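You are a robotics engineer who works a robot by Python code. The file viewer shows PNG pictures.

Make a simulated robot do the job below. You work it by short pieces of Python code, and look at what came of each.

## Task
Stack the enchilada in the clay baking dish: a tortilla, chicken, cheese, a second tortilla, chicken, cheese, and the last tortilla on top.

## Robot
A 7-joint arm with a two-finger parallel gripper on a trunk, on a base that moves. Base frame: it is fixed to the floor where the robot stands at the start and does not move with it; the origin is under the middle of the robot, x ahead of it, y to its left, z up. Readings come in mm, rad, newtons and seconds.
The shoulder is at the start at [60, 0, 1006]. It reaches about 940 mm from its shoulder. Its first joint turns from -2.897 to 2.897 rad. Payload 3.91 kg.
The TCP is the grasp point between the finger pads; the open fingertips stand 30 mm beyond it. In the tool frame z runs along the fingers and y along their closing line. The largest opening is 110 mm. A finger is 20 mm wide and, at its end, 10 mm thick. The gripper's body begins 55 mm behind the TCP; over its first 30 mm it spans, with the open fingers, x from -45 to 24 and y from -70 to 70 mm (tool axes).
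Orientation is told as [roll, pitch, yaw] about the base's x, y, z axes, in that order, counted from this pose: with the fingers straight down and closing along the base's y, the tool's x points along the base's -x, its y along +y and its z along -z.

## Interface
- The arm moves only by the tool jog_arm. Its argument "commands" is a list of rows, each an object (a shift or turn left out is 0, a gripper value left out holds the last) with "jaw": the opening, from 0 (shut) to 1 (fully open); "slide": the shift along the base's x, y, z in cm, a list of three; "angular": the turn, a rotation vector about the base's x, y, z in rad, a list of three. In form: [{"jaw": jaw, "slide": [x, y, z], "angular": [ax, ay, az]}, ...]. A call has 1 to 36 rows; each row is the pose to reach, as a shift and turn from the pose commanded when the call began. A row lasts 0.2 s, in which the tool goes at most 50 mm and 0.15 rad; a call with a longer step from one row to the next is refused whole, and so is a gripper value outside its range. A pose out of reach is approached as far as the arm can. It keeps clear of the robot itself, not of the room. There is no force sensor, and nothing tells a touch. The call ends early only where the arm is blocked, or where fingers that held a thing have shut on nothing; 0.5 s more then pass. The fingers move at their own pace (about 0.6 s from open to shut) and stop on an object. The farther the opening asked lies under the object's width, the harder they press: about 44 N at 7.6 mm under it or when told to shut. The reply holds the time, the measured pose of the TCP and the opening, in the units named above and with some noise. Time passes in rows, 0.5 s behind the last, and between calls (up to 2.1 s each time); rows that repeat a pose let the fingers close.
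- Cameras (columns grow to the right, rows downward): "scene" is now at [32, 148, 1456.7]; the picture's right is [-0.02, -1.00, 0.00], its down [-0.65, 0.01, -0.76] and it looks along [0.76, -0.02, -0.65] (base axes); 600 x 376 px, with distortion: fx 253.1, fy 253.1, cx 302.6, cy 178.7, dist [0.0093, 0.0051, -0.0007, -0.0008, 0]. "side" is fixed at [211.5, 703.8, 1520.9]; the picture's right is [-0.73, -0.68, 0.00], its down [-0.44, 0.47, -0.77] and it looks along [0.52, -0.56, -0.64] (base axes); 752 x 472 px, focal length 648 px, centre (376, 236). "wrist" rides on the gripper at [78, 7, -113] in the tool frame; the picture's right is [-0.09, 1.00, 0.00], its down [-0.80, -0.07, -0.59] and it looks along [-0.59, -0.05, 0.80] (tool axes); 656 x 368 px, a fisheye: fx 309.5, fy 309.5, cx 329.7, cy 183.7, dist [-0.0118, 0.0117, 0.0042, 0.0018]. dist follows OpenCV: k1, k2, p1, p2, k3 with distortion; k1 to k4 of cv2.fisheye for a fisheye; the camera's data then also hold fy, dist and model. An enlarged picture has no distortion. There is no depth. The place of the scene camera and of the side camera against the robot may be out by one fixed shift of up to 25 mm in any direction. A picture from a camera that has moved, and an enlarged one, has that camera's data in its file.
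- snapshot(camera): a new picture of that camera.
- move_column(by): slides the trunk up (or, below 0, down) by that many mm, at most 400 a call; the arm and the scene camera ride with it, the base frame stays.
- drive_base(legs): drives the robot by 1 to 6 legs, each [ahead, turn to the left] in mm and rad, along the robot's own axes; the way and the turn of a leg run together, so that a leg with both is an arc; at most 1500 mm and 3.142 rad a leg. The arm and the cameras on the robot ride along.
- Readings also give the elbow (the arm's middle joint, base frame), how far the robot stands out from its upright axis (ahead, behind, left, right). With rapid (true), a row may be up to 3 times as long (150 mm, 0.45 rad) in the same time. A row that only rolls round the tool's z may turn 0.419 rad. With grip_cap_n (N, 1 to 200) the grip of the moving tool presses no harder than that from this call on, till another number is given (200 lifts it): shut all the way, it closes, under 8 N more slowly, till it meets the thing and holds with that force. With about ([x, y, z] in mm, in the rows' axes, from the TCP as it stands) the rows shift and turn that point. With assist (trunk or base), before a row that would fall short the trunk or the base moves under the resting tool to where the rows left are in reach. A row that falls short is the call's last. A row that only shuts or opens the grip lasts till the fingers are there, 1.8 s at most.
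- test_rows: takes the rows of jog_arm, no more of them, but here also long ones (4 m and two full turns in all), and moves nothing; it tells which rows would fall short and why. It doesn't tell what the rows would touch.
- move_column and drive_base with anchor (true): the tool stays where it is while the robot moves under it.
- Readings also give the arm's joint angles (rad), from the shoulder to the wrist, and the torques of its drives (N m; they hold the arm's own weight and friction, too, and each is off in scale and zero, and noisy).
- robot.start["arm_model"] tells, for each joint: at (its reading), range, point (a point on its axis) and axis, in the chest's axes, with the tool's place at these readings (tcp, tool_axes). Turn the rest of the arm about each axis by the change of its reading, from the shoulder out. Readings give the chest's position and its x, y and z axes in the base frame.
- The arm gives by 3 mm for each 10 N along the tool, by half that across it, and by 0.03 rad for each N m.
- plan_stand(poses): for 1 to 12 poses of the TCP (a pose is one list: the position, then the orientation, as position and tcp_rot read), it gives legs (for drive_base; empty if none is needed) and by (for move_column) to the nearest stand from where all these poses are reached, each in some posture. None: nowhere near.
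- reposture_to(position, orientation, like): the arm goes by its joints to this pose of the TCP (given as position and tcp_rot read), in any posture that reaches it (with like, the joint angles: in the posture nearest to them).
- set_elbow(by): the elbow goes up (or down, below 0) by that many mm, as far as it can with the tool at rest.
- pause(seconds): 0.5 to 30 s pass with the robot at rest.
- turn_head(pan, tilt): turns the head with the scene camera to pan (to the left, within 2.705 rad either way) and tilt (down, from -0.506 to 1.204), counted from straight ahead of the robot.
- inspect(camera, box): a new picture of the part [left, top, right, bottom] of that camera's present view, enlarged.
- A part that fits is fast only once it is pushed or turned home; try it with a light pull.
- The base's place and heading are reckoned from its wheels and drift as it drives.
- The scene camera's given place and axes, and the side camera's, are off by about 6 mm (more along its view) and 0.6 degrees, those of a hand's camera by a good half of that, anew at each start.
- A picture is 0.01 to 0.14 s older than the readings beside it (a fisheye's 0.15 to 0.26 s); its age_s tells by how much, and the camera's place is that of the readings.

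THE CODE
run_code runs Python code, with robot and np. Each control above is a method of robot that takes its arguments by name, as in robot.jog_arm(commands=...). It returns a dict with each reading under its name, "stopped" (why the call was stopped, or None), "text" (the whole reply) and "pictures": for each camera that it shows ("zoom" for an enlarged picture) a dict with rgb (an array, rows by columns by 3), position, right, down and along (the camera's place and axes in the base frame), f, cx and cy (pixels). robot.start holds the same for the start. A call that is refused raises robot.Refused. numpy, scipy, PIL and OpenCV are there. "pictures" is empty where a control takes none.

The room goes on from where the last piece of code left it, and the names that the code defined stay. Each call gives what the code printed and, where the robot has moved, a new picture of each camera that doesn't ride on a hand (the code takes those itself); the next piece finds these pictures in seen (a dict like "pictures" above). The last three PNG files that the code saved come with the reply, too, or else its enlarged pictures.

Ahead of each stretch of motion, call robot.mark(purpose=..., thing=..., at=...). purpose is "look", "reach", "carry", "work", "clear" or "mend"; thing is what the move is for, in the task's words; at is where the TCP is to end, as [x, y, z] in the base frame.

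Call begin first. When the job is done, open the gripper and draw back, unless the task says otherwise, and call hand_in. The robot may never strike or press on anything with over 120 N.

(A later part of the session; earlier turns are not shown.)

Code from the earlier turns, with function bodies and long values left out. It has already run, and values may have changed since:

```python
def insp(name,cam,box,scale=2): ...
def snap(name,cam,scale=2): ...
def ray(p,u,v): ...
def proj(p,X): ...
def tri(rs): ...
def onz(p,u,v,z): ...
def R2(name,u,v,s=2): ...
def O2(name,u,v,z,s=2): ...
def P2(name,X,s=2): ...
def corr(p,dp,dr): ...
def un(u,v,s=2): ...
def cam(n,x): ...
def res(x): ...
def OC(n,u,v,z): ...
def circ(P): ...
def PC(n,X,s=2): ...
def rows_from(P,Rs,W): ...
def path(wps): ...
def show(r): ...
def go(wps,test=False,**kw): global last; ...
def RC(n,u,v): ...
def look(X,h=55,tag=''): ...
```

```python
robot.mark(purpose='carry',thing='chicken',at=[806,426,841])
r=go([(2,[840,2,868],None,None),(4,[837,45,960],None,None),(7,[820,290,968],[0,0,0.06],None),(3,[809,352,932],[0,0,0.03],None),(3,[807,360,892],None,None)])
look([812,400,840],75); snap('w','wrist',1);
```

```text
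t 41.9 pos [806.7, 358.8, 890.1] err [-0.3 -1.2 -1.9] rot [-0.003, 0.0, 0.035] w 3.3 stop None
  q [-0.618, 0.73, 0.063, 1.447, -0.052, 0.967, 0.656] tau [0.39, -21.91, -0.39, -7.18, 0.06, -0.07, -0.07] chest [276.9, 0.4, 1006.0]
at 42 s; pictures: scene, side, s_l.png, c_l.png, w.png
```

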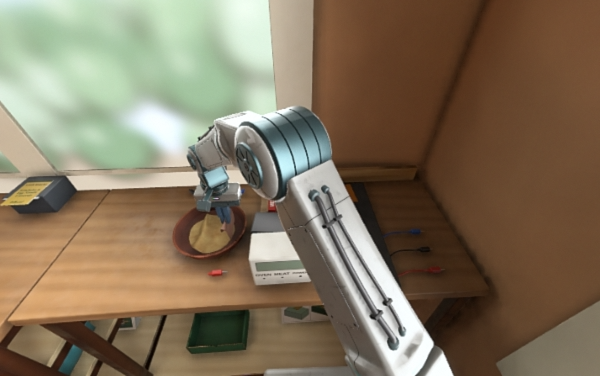

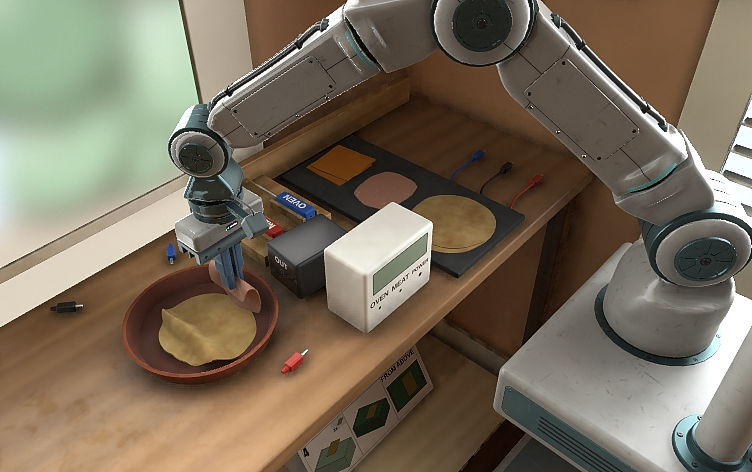

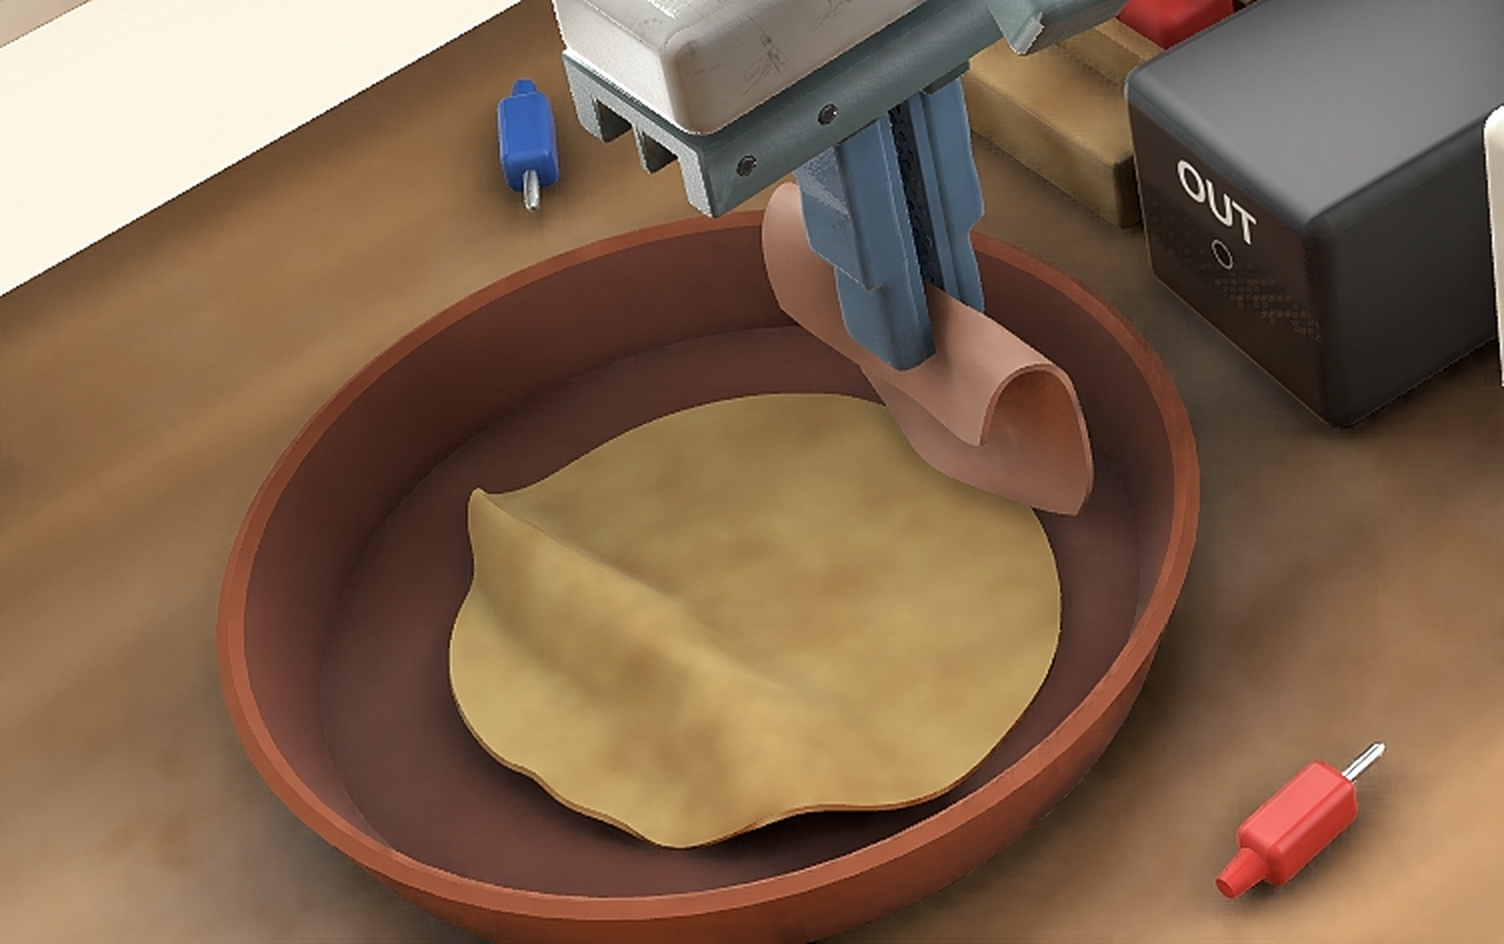

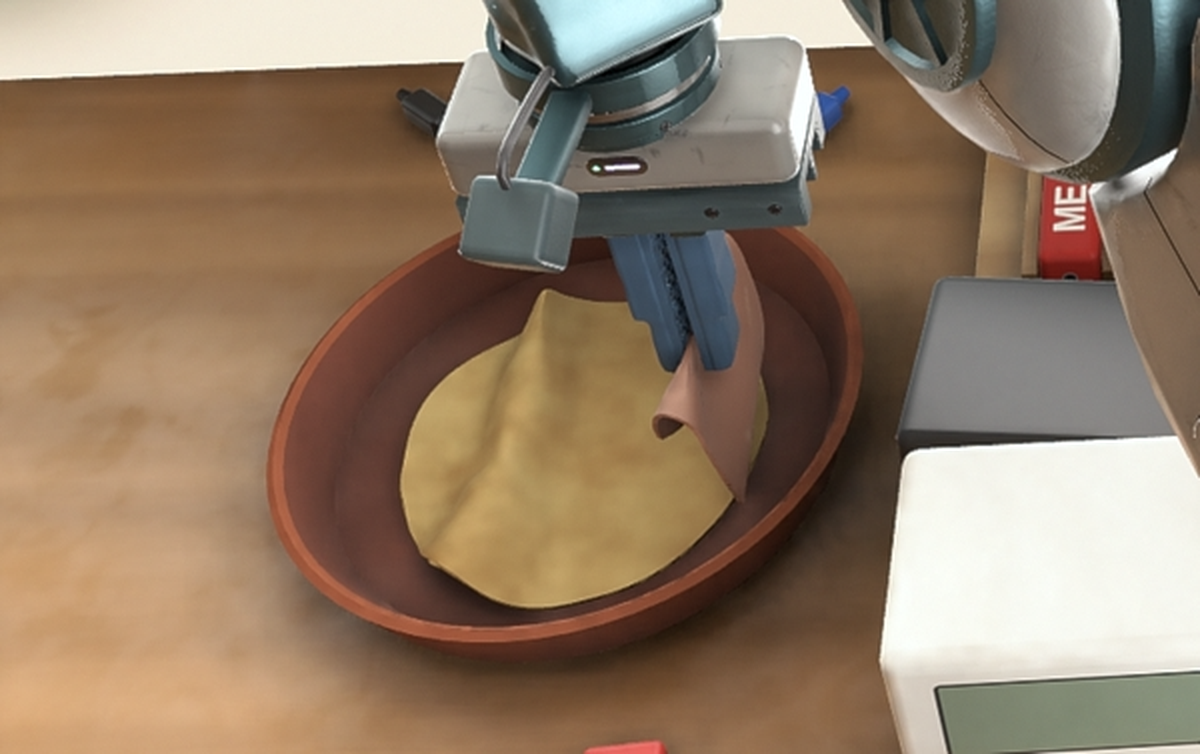

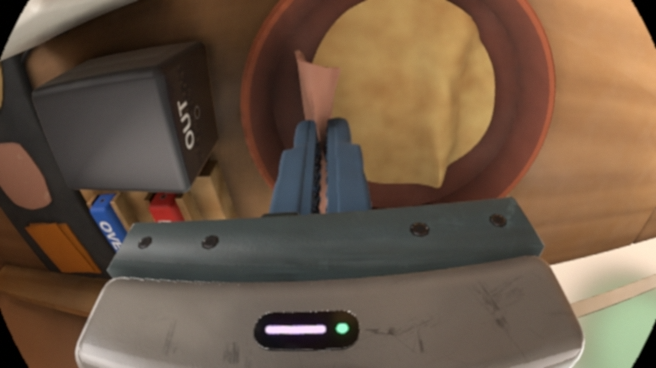

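```python
print(tri([RC('c_l',545,289),RC('s_l',477,489)]))
print('flap corner',tri([RC('c_l',662,438),RC('s_l',980,445)]),'main corner',tri([RC('c_l',742,502),RC('s_l',1078,514)]))
r=go([(2,[807,366,880],None,None),(2,[807,388,866],None,None),(3,[807,408,858],None,None)])
look([812,405,830],50); snap('w','wrist',2);
```

```text
(array([868.7, 439.9, 826.3]), [0.7644735183190556, 0.764473518319141])
flap corner (array([772.1, 367.2, 853.1]), [0.36620929515545975, 0.36620929515560713]) main corner (array([771.6, 345.8, 815.3]), [0.6803934380298786, 0.6803934380297565])
t 44.1 pos [805.8, 407.5, 856.8] err [-1.2 -0.5 -1.2] rot [-0.005, 0.002, 0.035] w 3.3 stop None
  q [-0.686, 0.852, 0.059, 1.316, -0.056, 0.977, 0.717] tau [0.14, -23.31, -0.43, -7.33, 0.09, -0.05, -0.05] chest [276.8, 0.5, 1006.0]
at 44 s; pictures: scene, side, s_l.png, c_l.png, w.png
```

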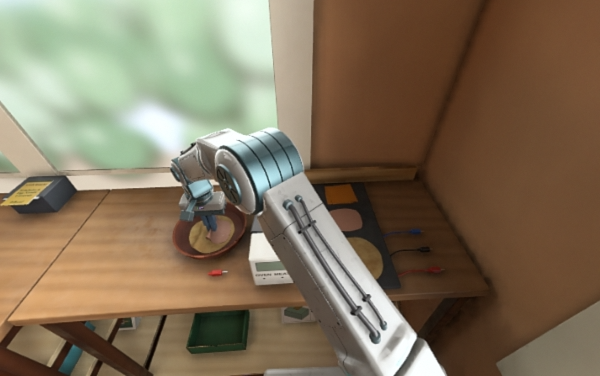

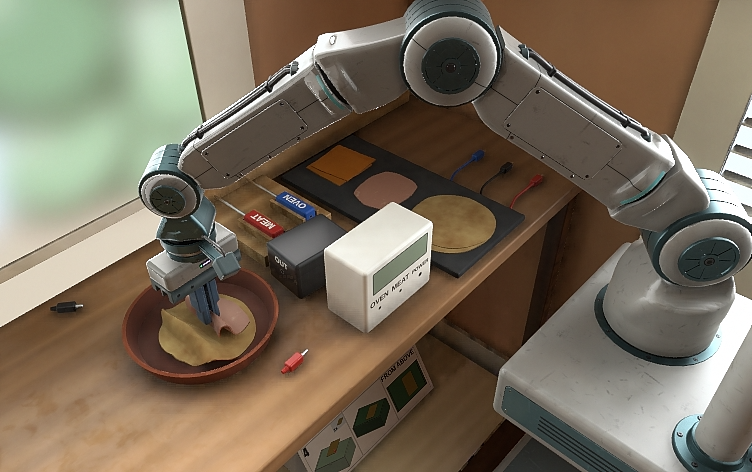

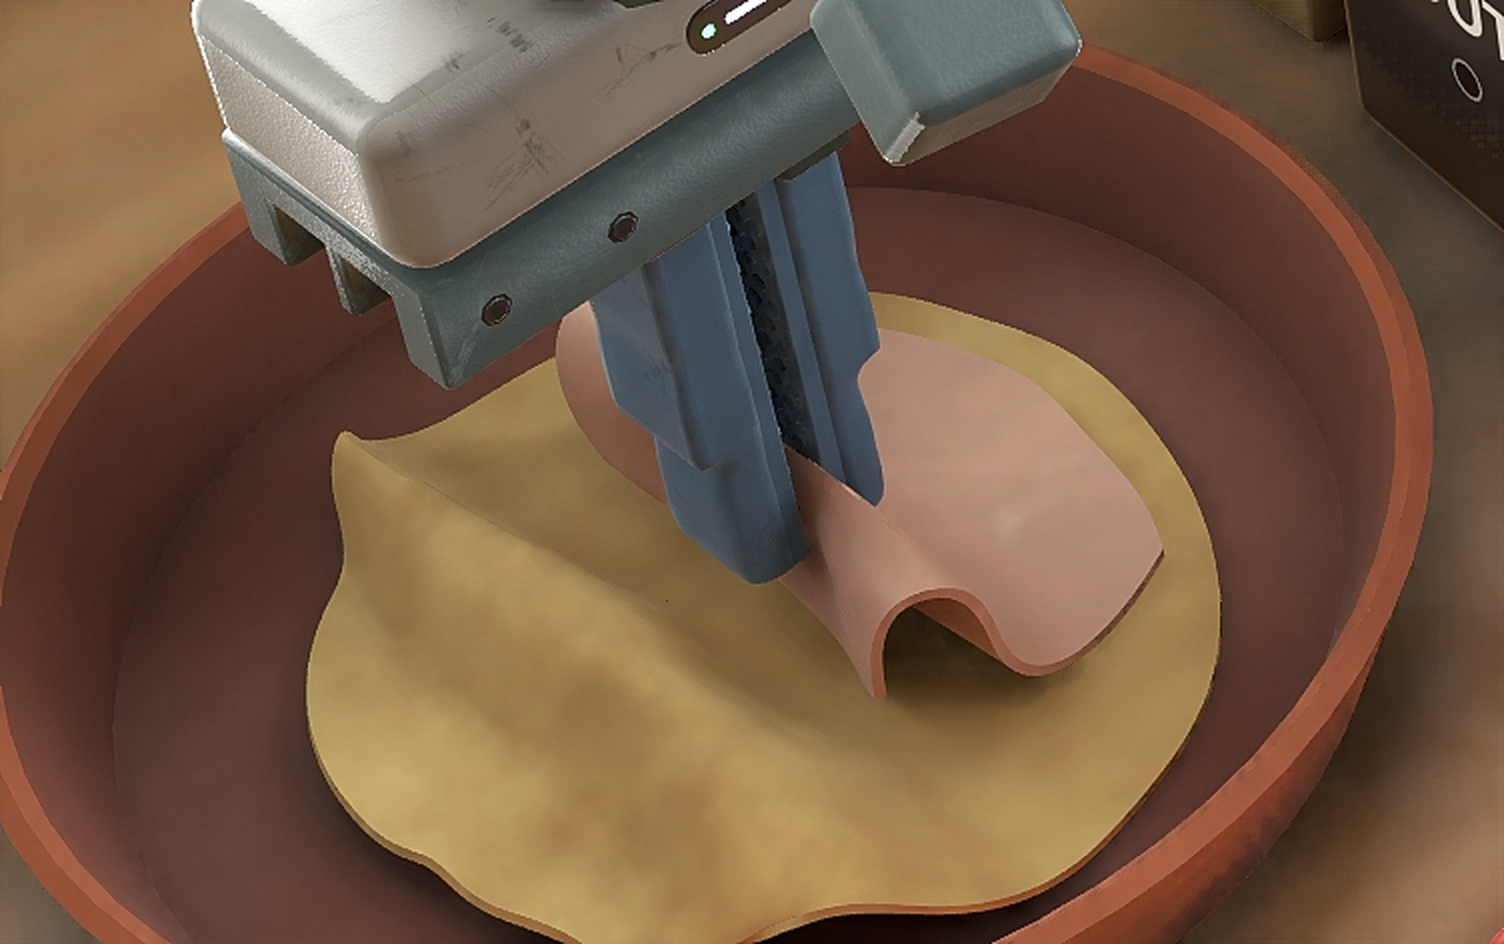

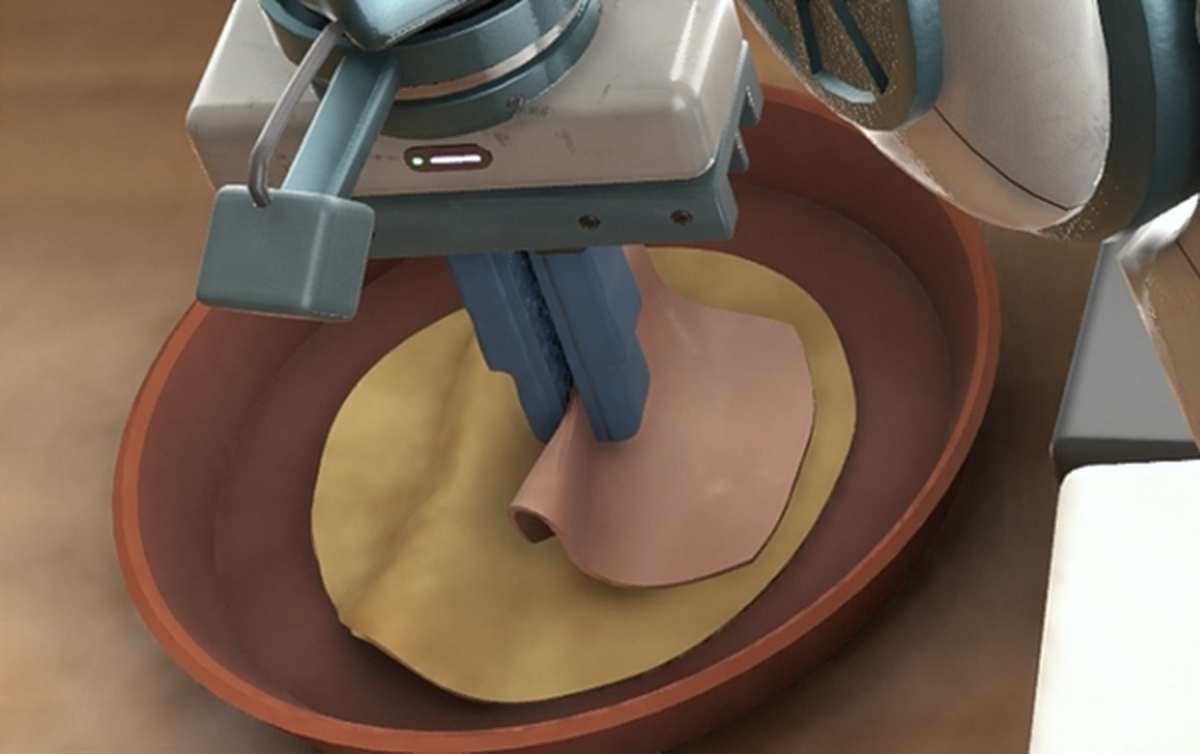

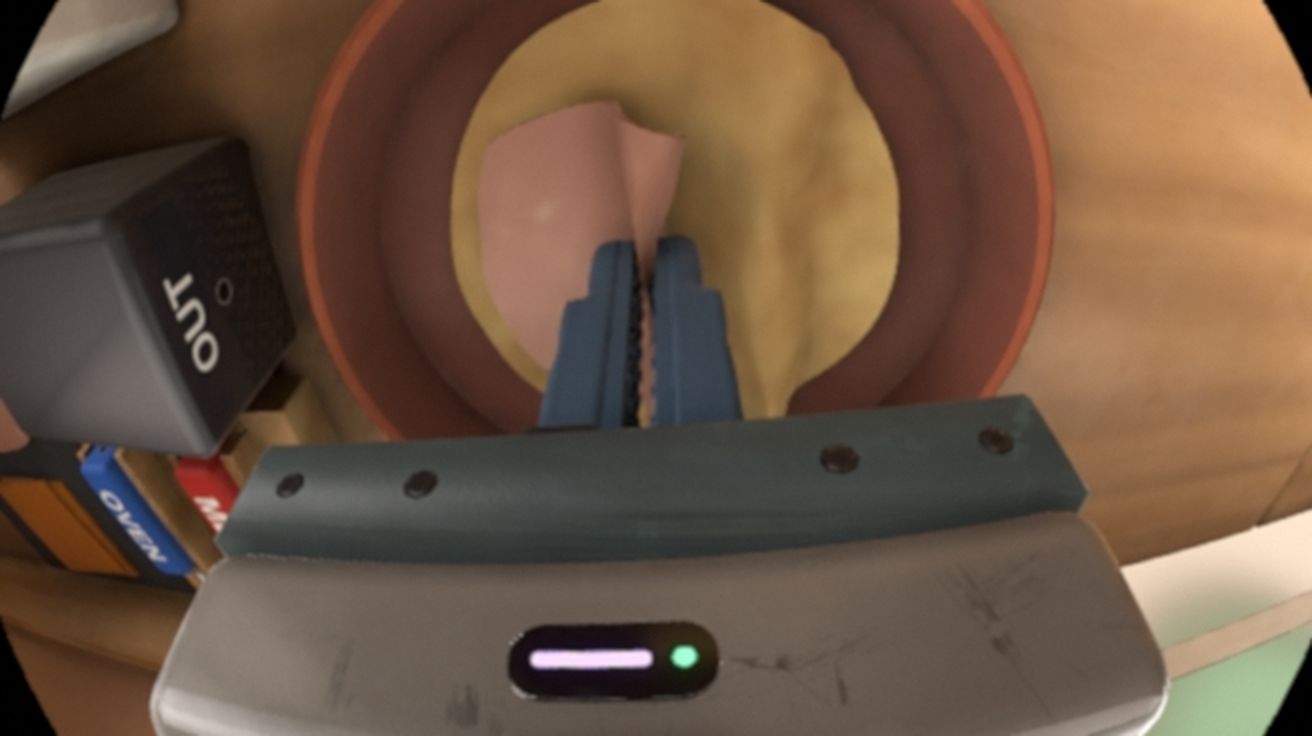

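```python
for p in [(778,578),(665,500),(835,630)]:
    o,d=RC('s_l',*p); print([o+d*(z-o[2])/d[2] for z in (822,818,814,811)])
print('flap corner',tri([RC('c_l',532,542),RC('s_l',880,696)]),'main corner',tri([RC('c_l',753,560),RC('s_l',1163,549)]),OC('c_l',814,400,812))
```

```text
[array([799.1, 411.6, 822. ]), array([802.6, 409.9, 818. ]), array([806.1, 408.2, 814. ]), array([808.8, 406.9, 811. ])]
[array([824.6, 413.8, 822. ]), array([828.3, 412.1, 818. ]), array([831.9, 410.4, 814. ]), array([834.7, 409.1, 811. ])]
[array([784.4, 412. , 822. ]), array([787.9, 410.3, 818. ]), array([791.3, 408.6, 814. ]), array([793.8, 407.3, 811. ])]
flap corner (array([770.8, 414.6, 820.7]), [0.4313953413387884, 0.4313953413389819]) main corner (array([771.6, 363.1, 810.5]), [0.24300321518933637, 0.24300321518943022]) [820.4 357.1 812. ]
at 44 s; pictures: none, as the robot has not moved
```

```python
r=go([(2,[807,411,851],None,None),(2,[807,404,847],None,None),(2,[807,401,841],None,None)])
look([812,405,830],50); snap('w','wrist',2);
```

```text
t 45.6 pos [806.7, 401.2, 842.4] err [-0.3  0.2  1.4] rot [-0.002, -0.002, 0.035] w 3.3 stop None
  q [-0.677, 0.86, 0.059, 1.349, -0.056, 0.932, 0.71] tau [1.07, -20.74, -0.79, -5.4, -0.06, 0.17, -0.06] chest [276.6, 0.3, 1006.1]
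at 46 s; pictures: scene, side, s_l.png, c_l.png, w.png
```

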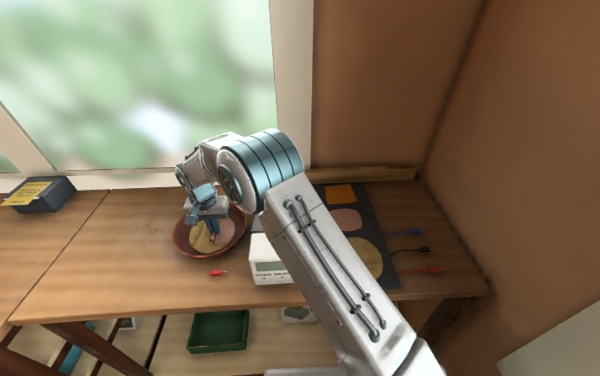

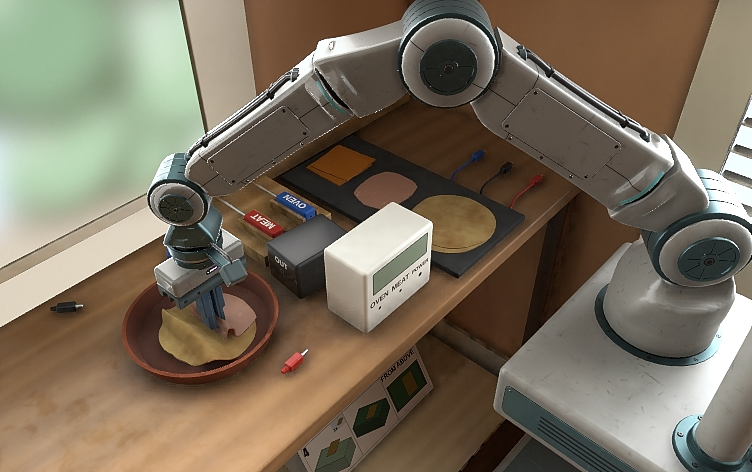

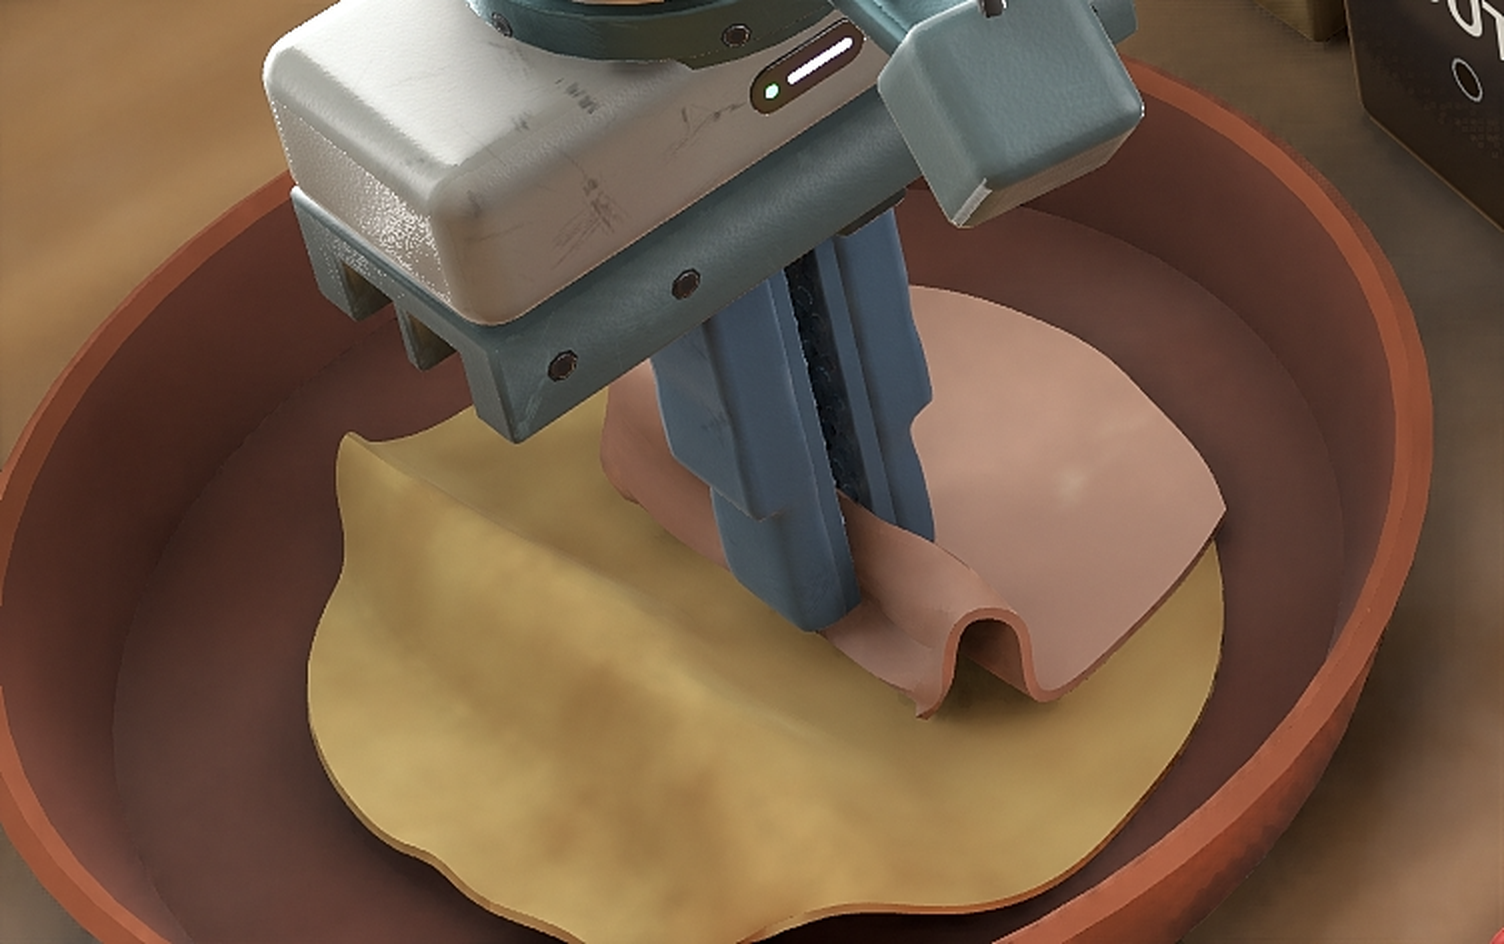

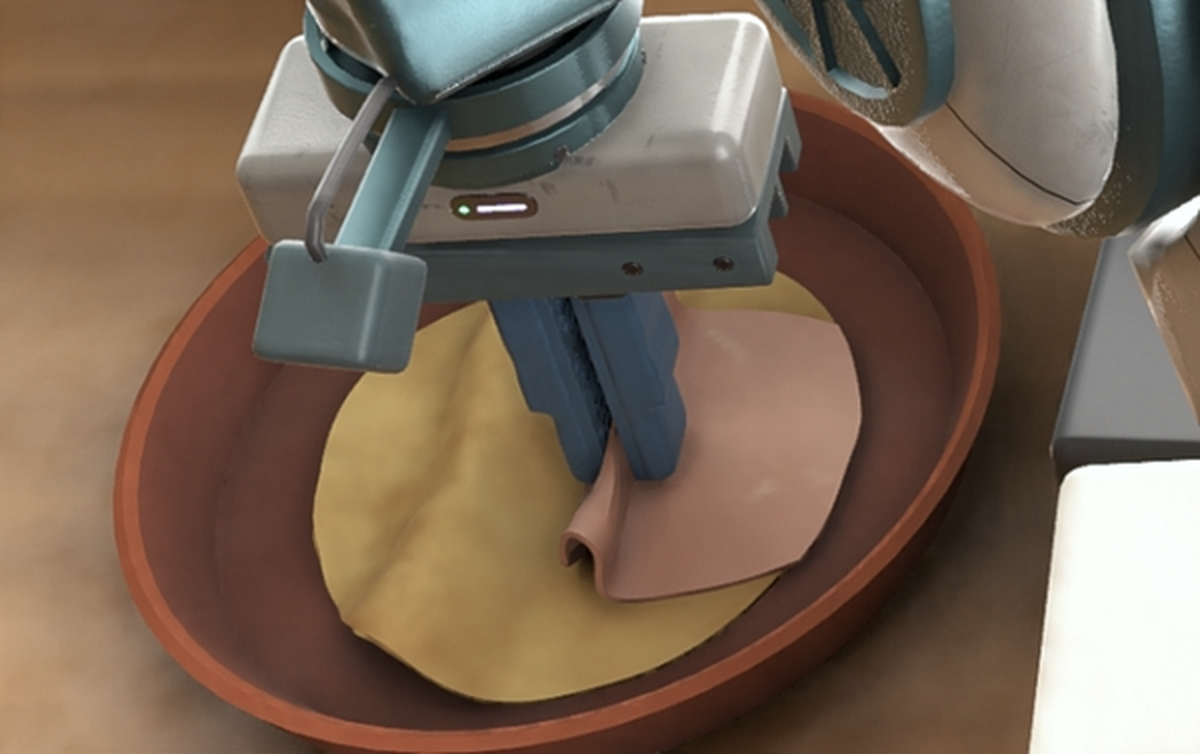

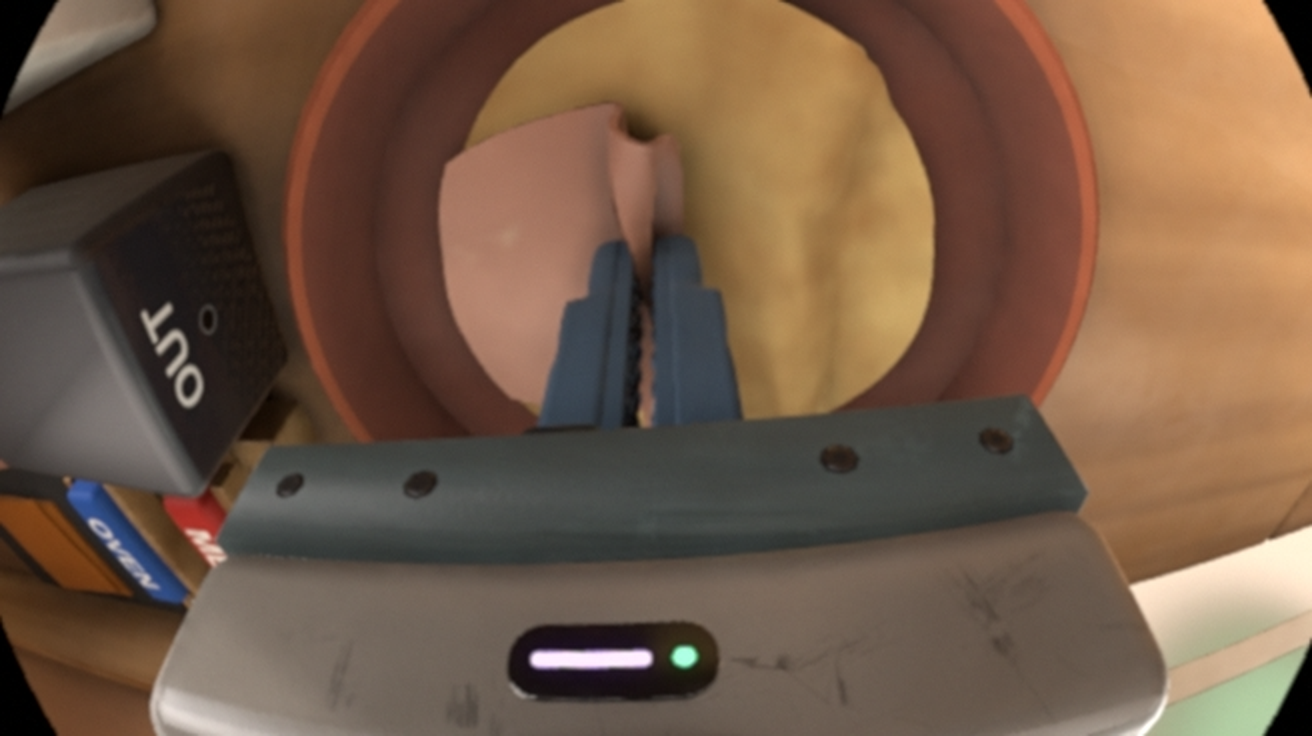

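```python
r=go([(1,[807,404,840.5],None,7),(4,[806.5,418,840.3],None,30)])
look([812,415,830],50); snap('w','wrist',2);
```

```text
t 47.1 pos [805.5, 415.8, 842.0] err [-1.  -2.2  1.7] rot [0.003, -0.005, 0.026] w 30.0 stop None
  q [-0.698, 0.885, 0.056, 1.302, -0.056, 0.951, 0.735] tau [-0.87, -19.86, 0.25, -6.45, 0.28, -0.1, -0.07] chest [276.6, -0.0, 1006.0]
at 47 s; pictures: scene, side, s_l.png, c_l.png, w.png
```

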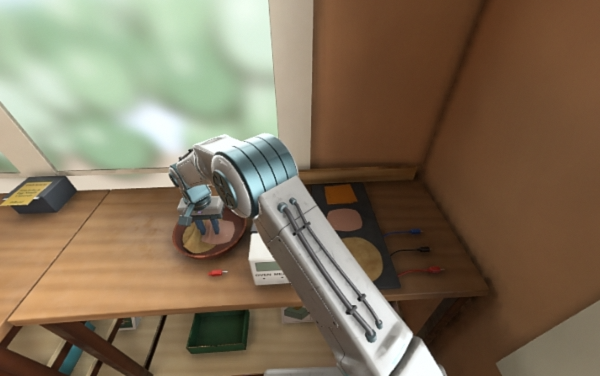

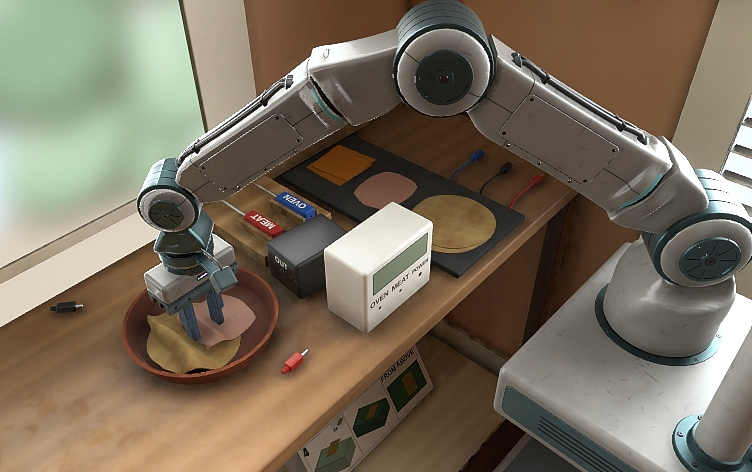

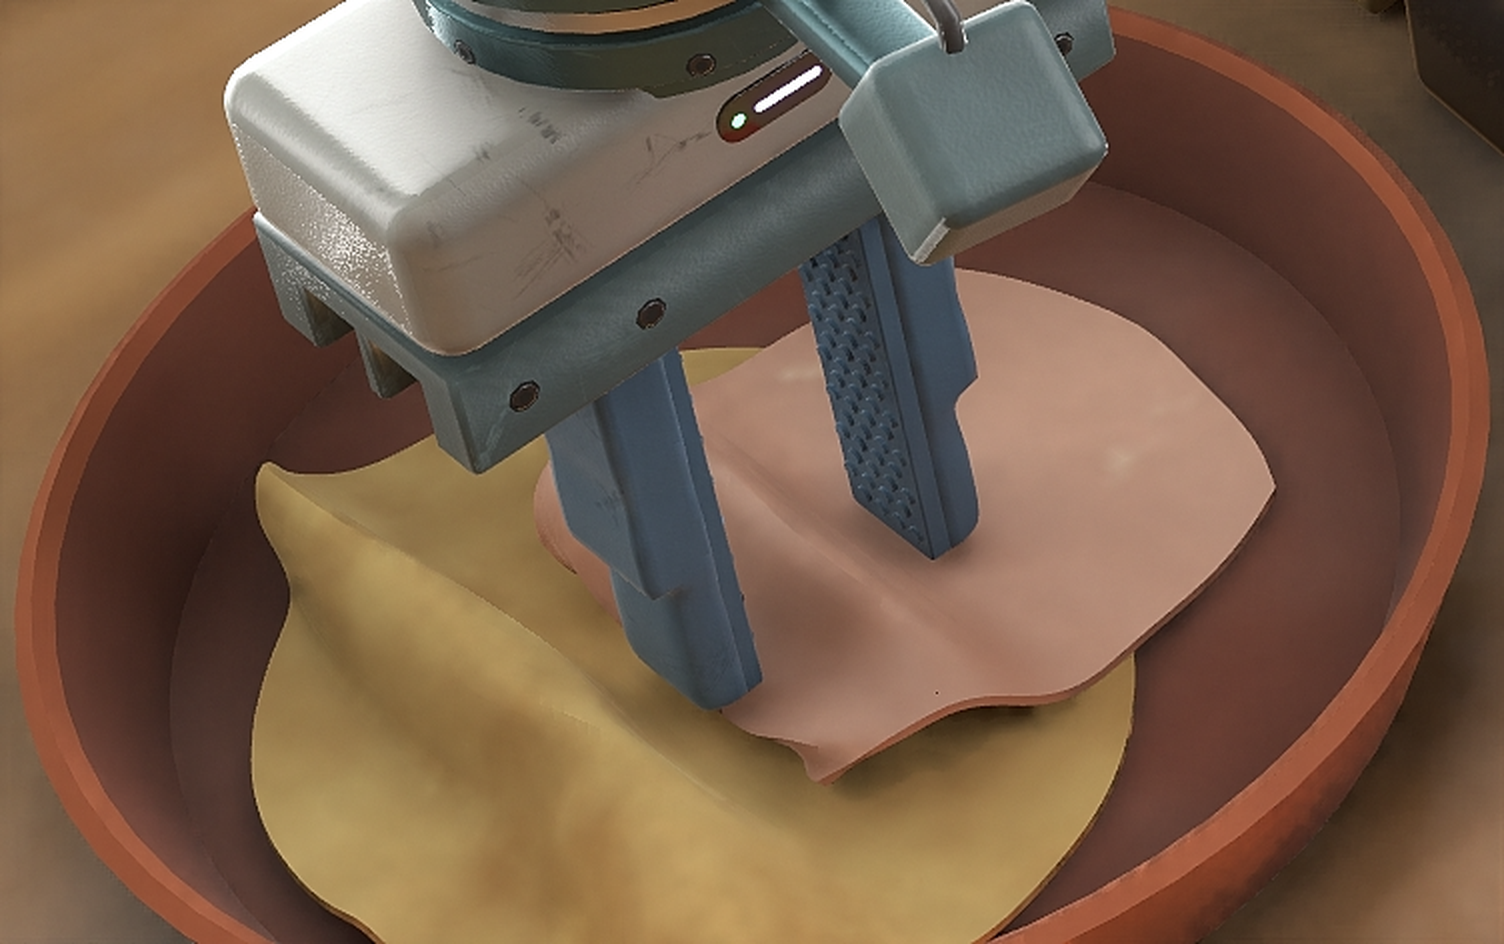

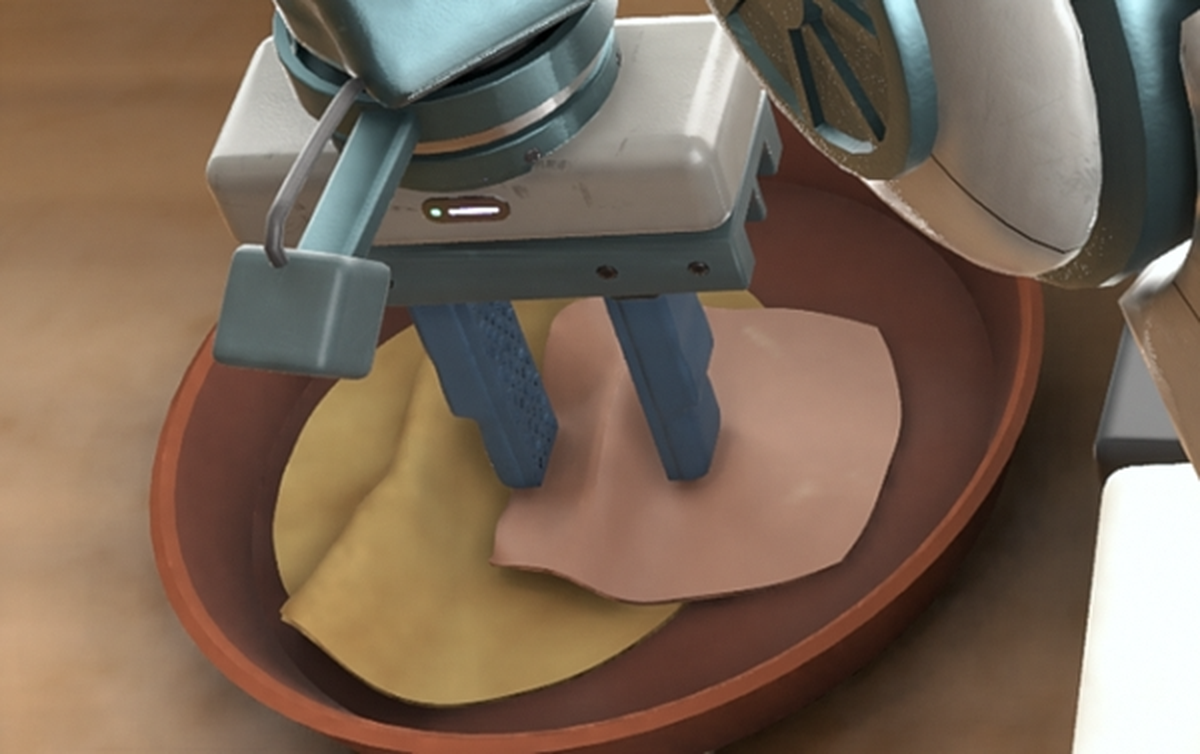

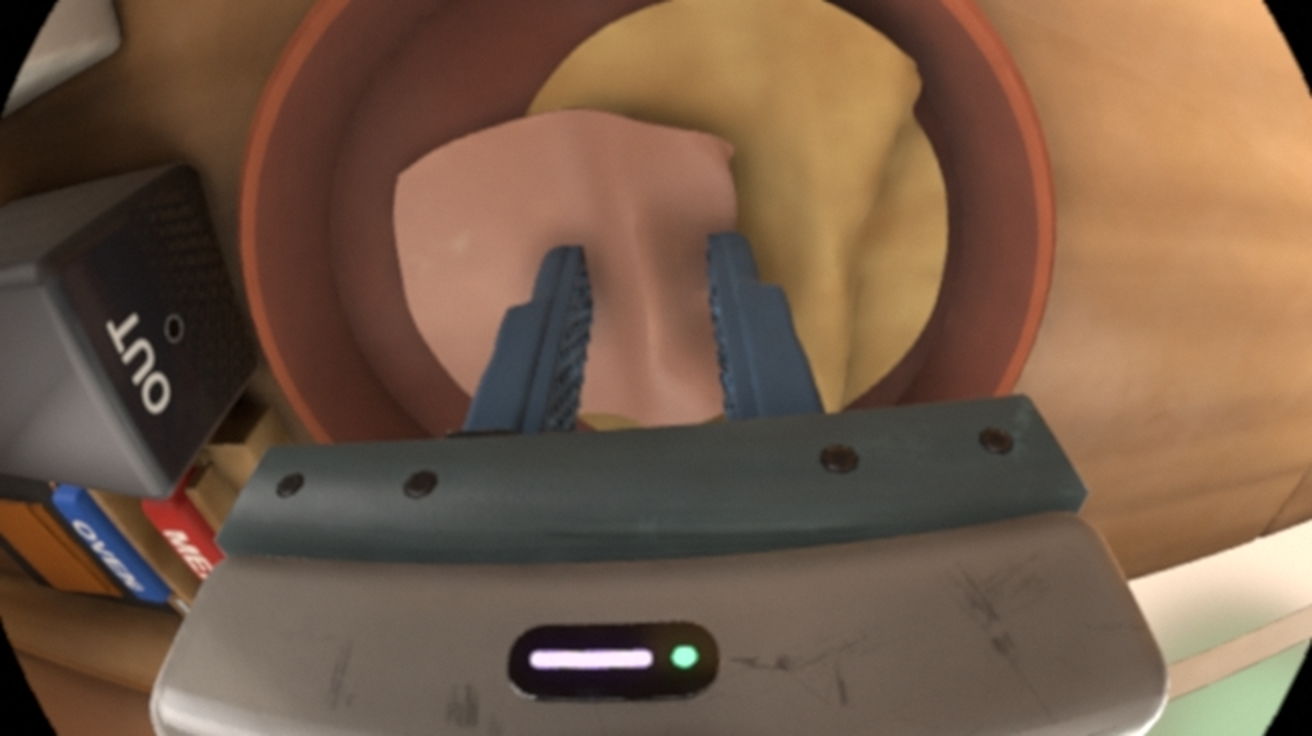

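```python
robot.mark(purpose='mend',thing='tortilla',at=[810,390,842])
r=go([(5,[810,389,840.6],None,30)])
look([812,415,830],62); snap('w','wrist',2);
```

```text
t 48.4 pos [810.0, 389.7, 841.7] err [0.  0.7 1.1] rot [0.009, -0.006, 0.027] w 30.6 stop None
  q [-0.658, 0.845, 0.059, 1.382, -0.052, 0.906, 0.695] tau [1.31, -19.7, -1.31, -5.39, -0.29, 0.23, -0.09] chest [276.6, 0.2, 1006.0]
at 48 s; pictures: scene, side, s_l.png, c_l.png, w.png
```

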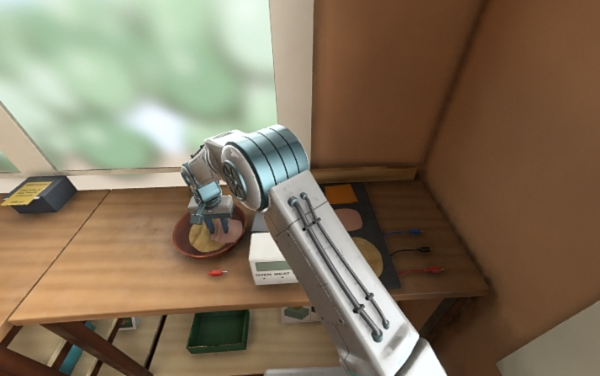

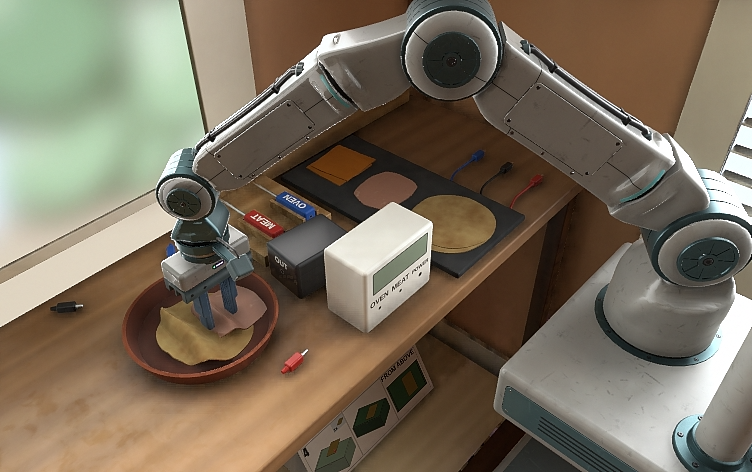

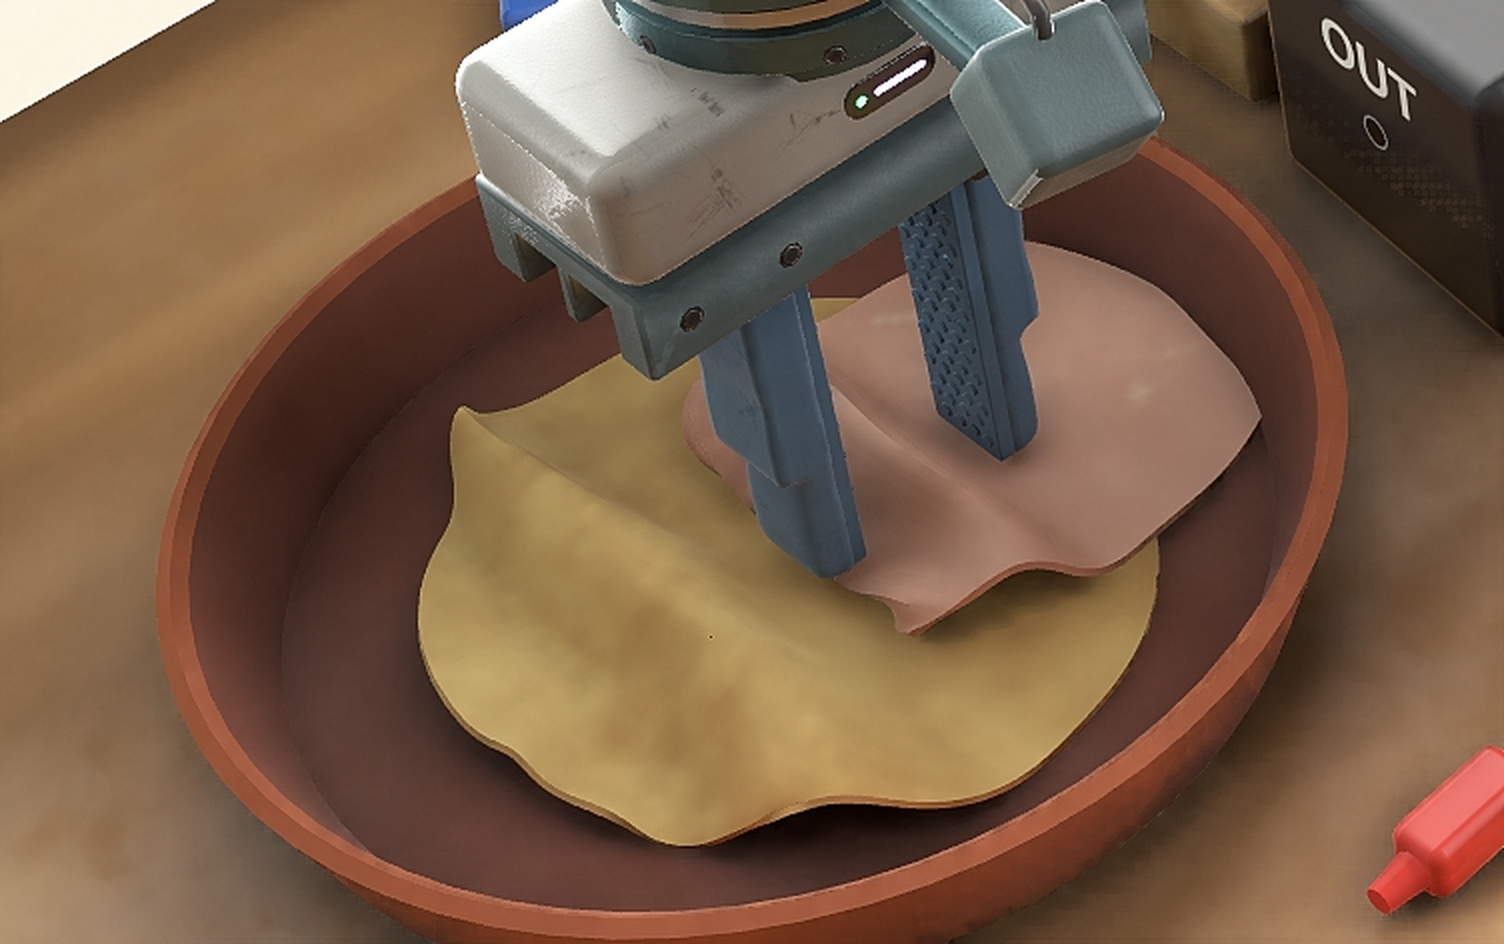

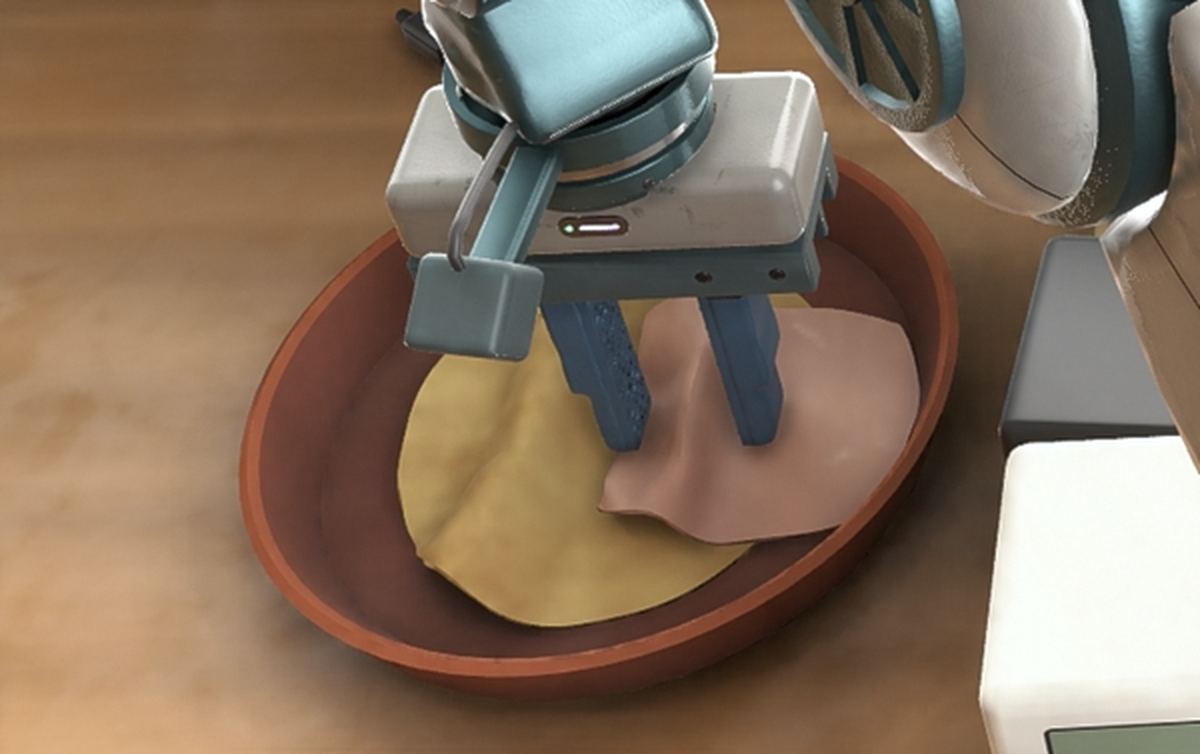

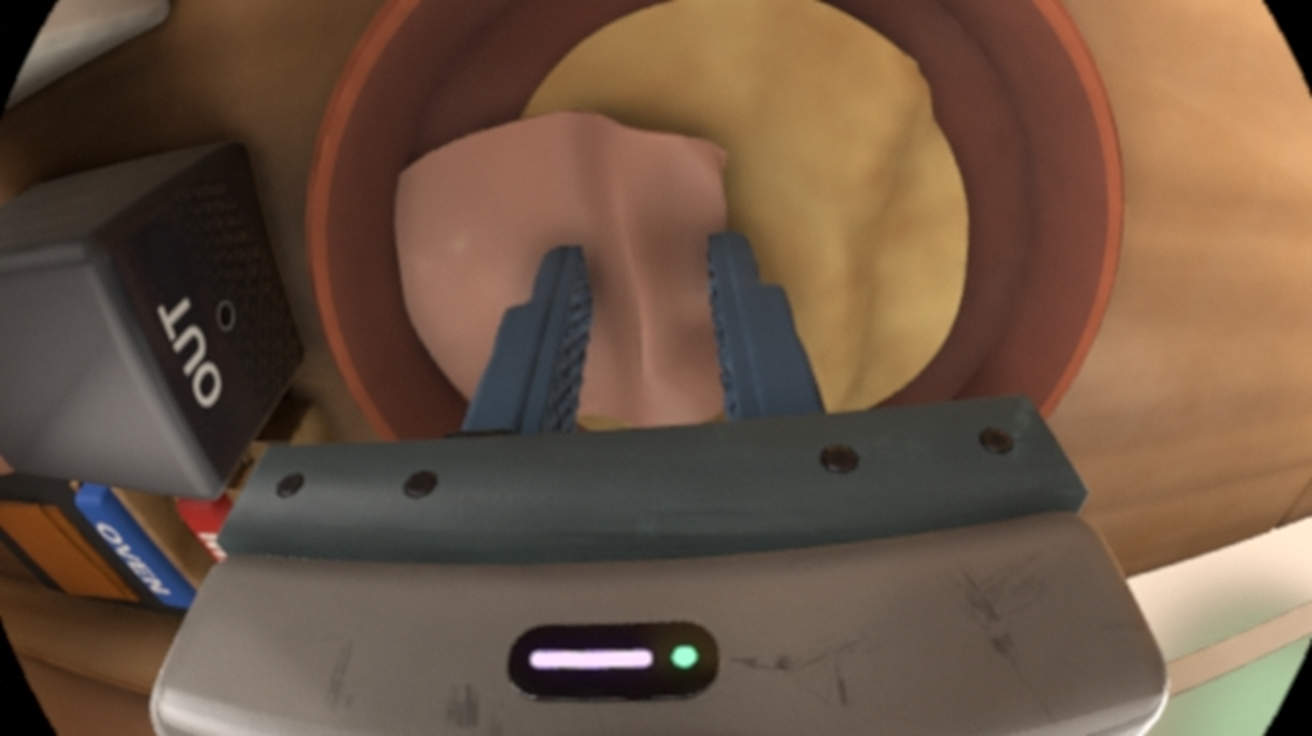

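```python
print([OC('c_l',*p,810.5) for p in [(398,470),(410,410),(440,355),(550,626)]])
robot.mark(purpose='mend',thing='tortilla',at=[808,428,840])
r=go([(2,[810,391,857],None,30),(4,[808,428,859],[-0.02,0,0.03],78)])
look([812,415,830],62); snap('w','wrist',2);
```

```text
[array([794.1, 478.9, 810.5]), array([817.6, 482.4, 810.5]), array([839.9, 479.7, 810.5]), array([736.2, 416.6, 810.5])]
t 50.0 pos [808.1, 428.2, 858.1] err [ 0.1  0.2 -0.9] rot [-0.019, -0.001, 0.027] w 78.3 stop None
  q [-0.721, 0.892, 0.049, 1.232, -0.063, 1.031, 0.752] tau [0.63, -23.87, -0.42, -7.32, 0.04, -0.08, -0.09] chest [276.7, 0.4, 1006.0]
at 50 s; pictures: scene, side, s_l.png, c_l.png, w.png
```

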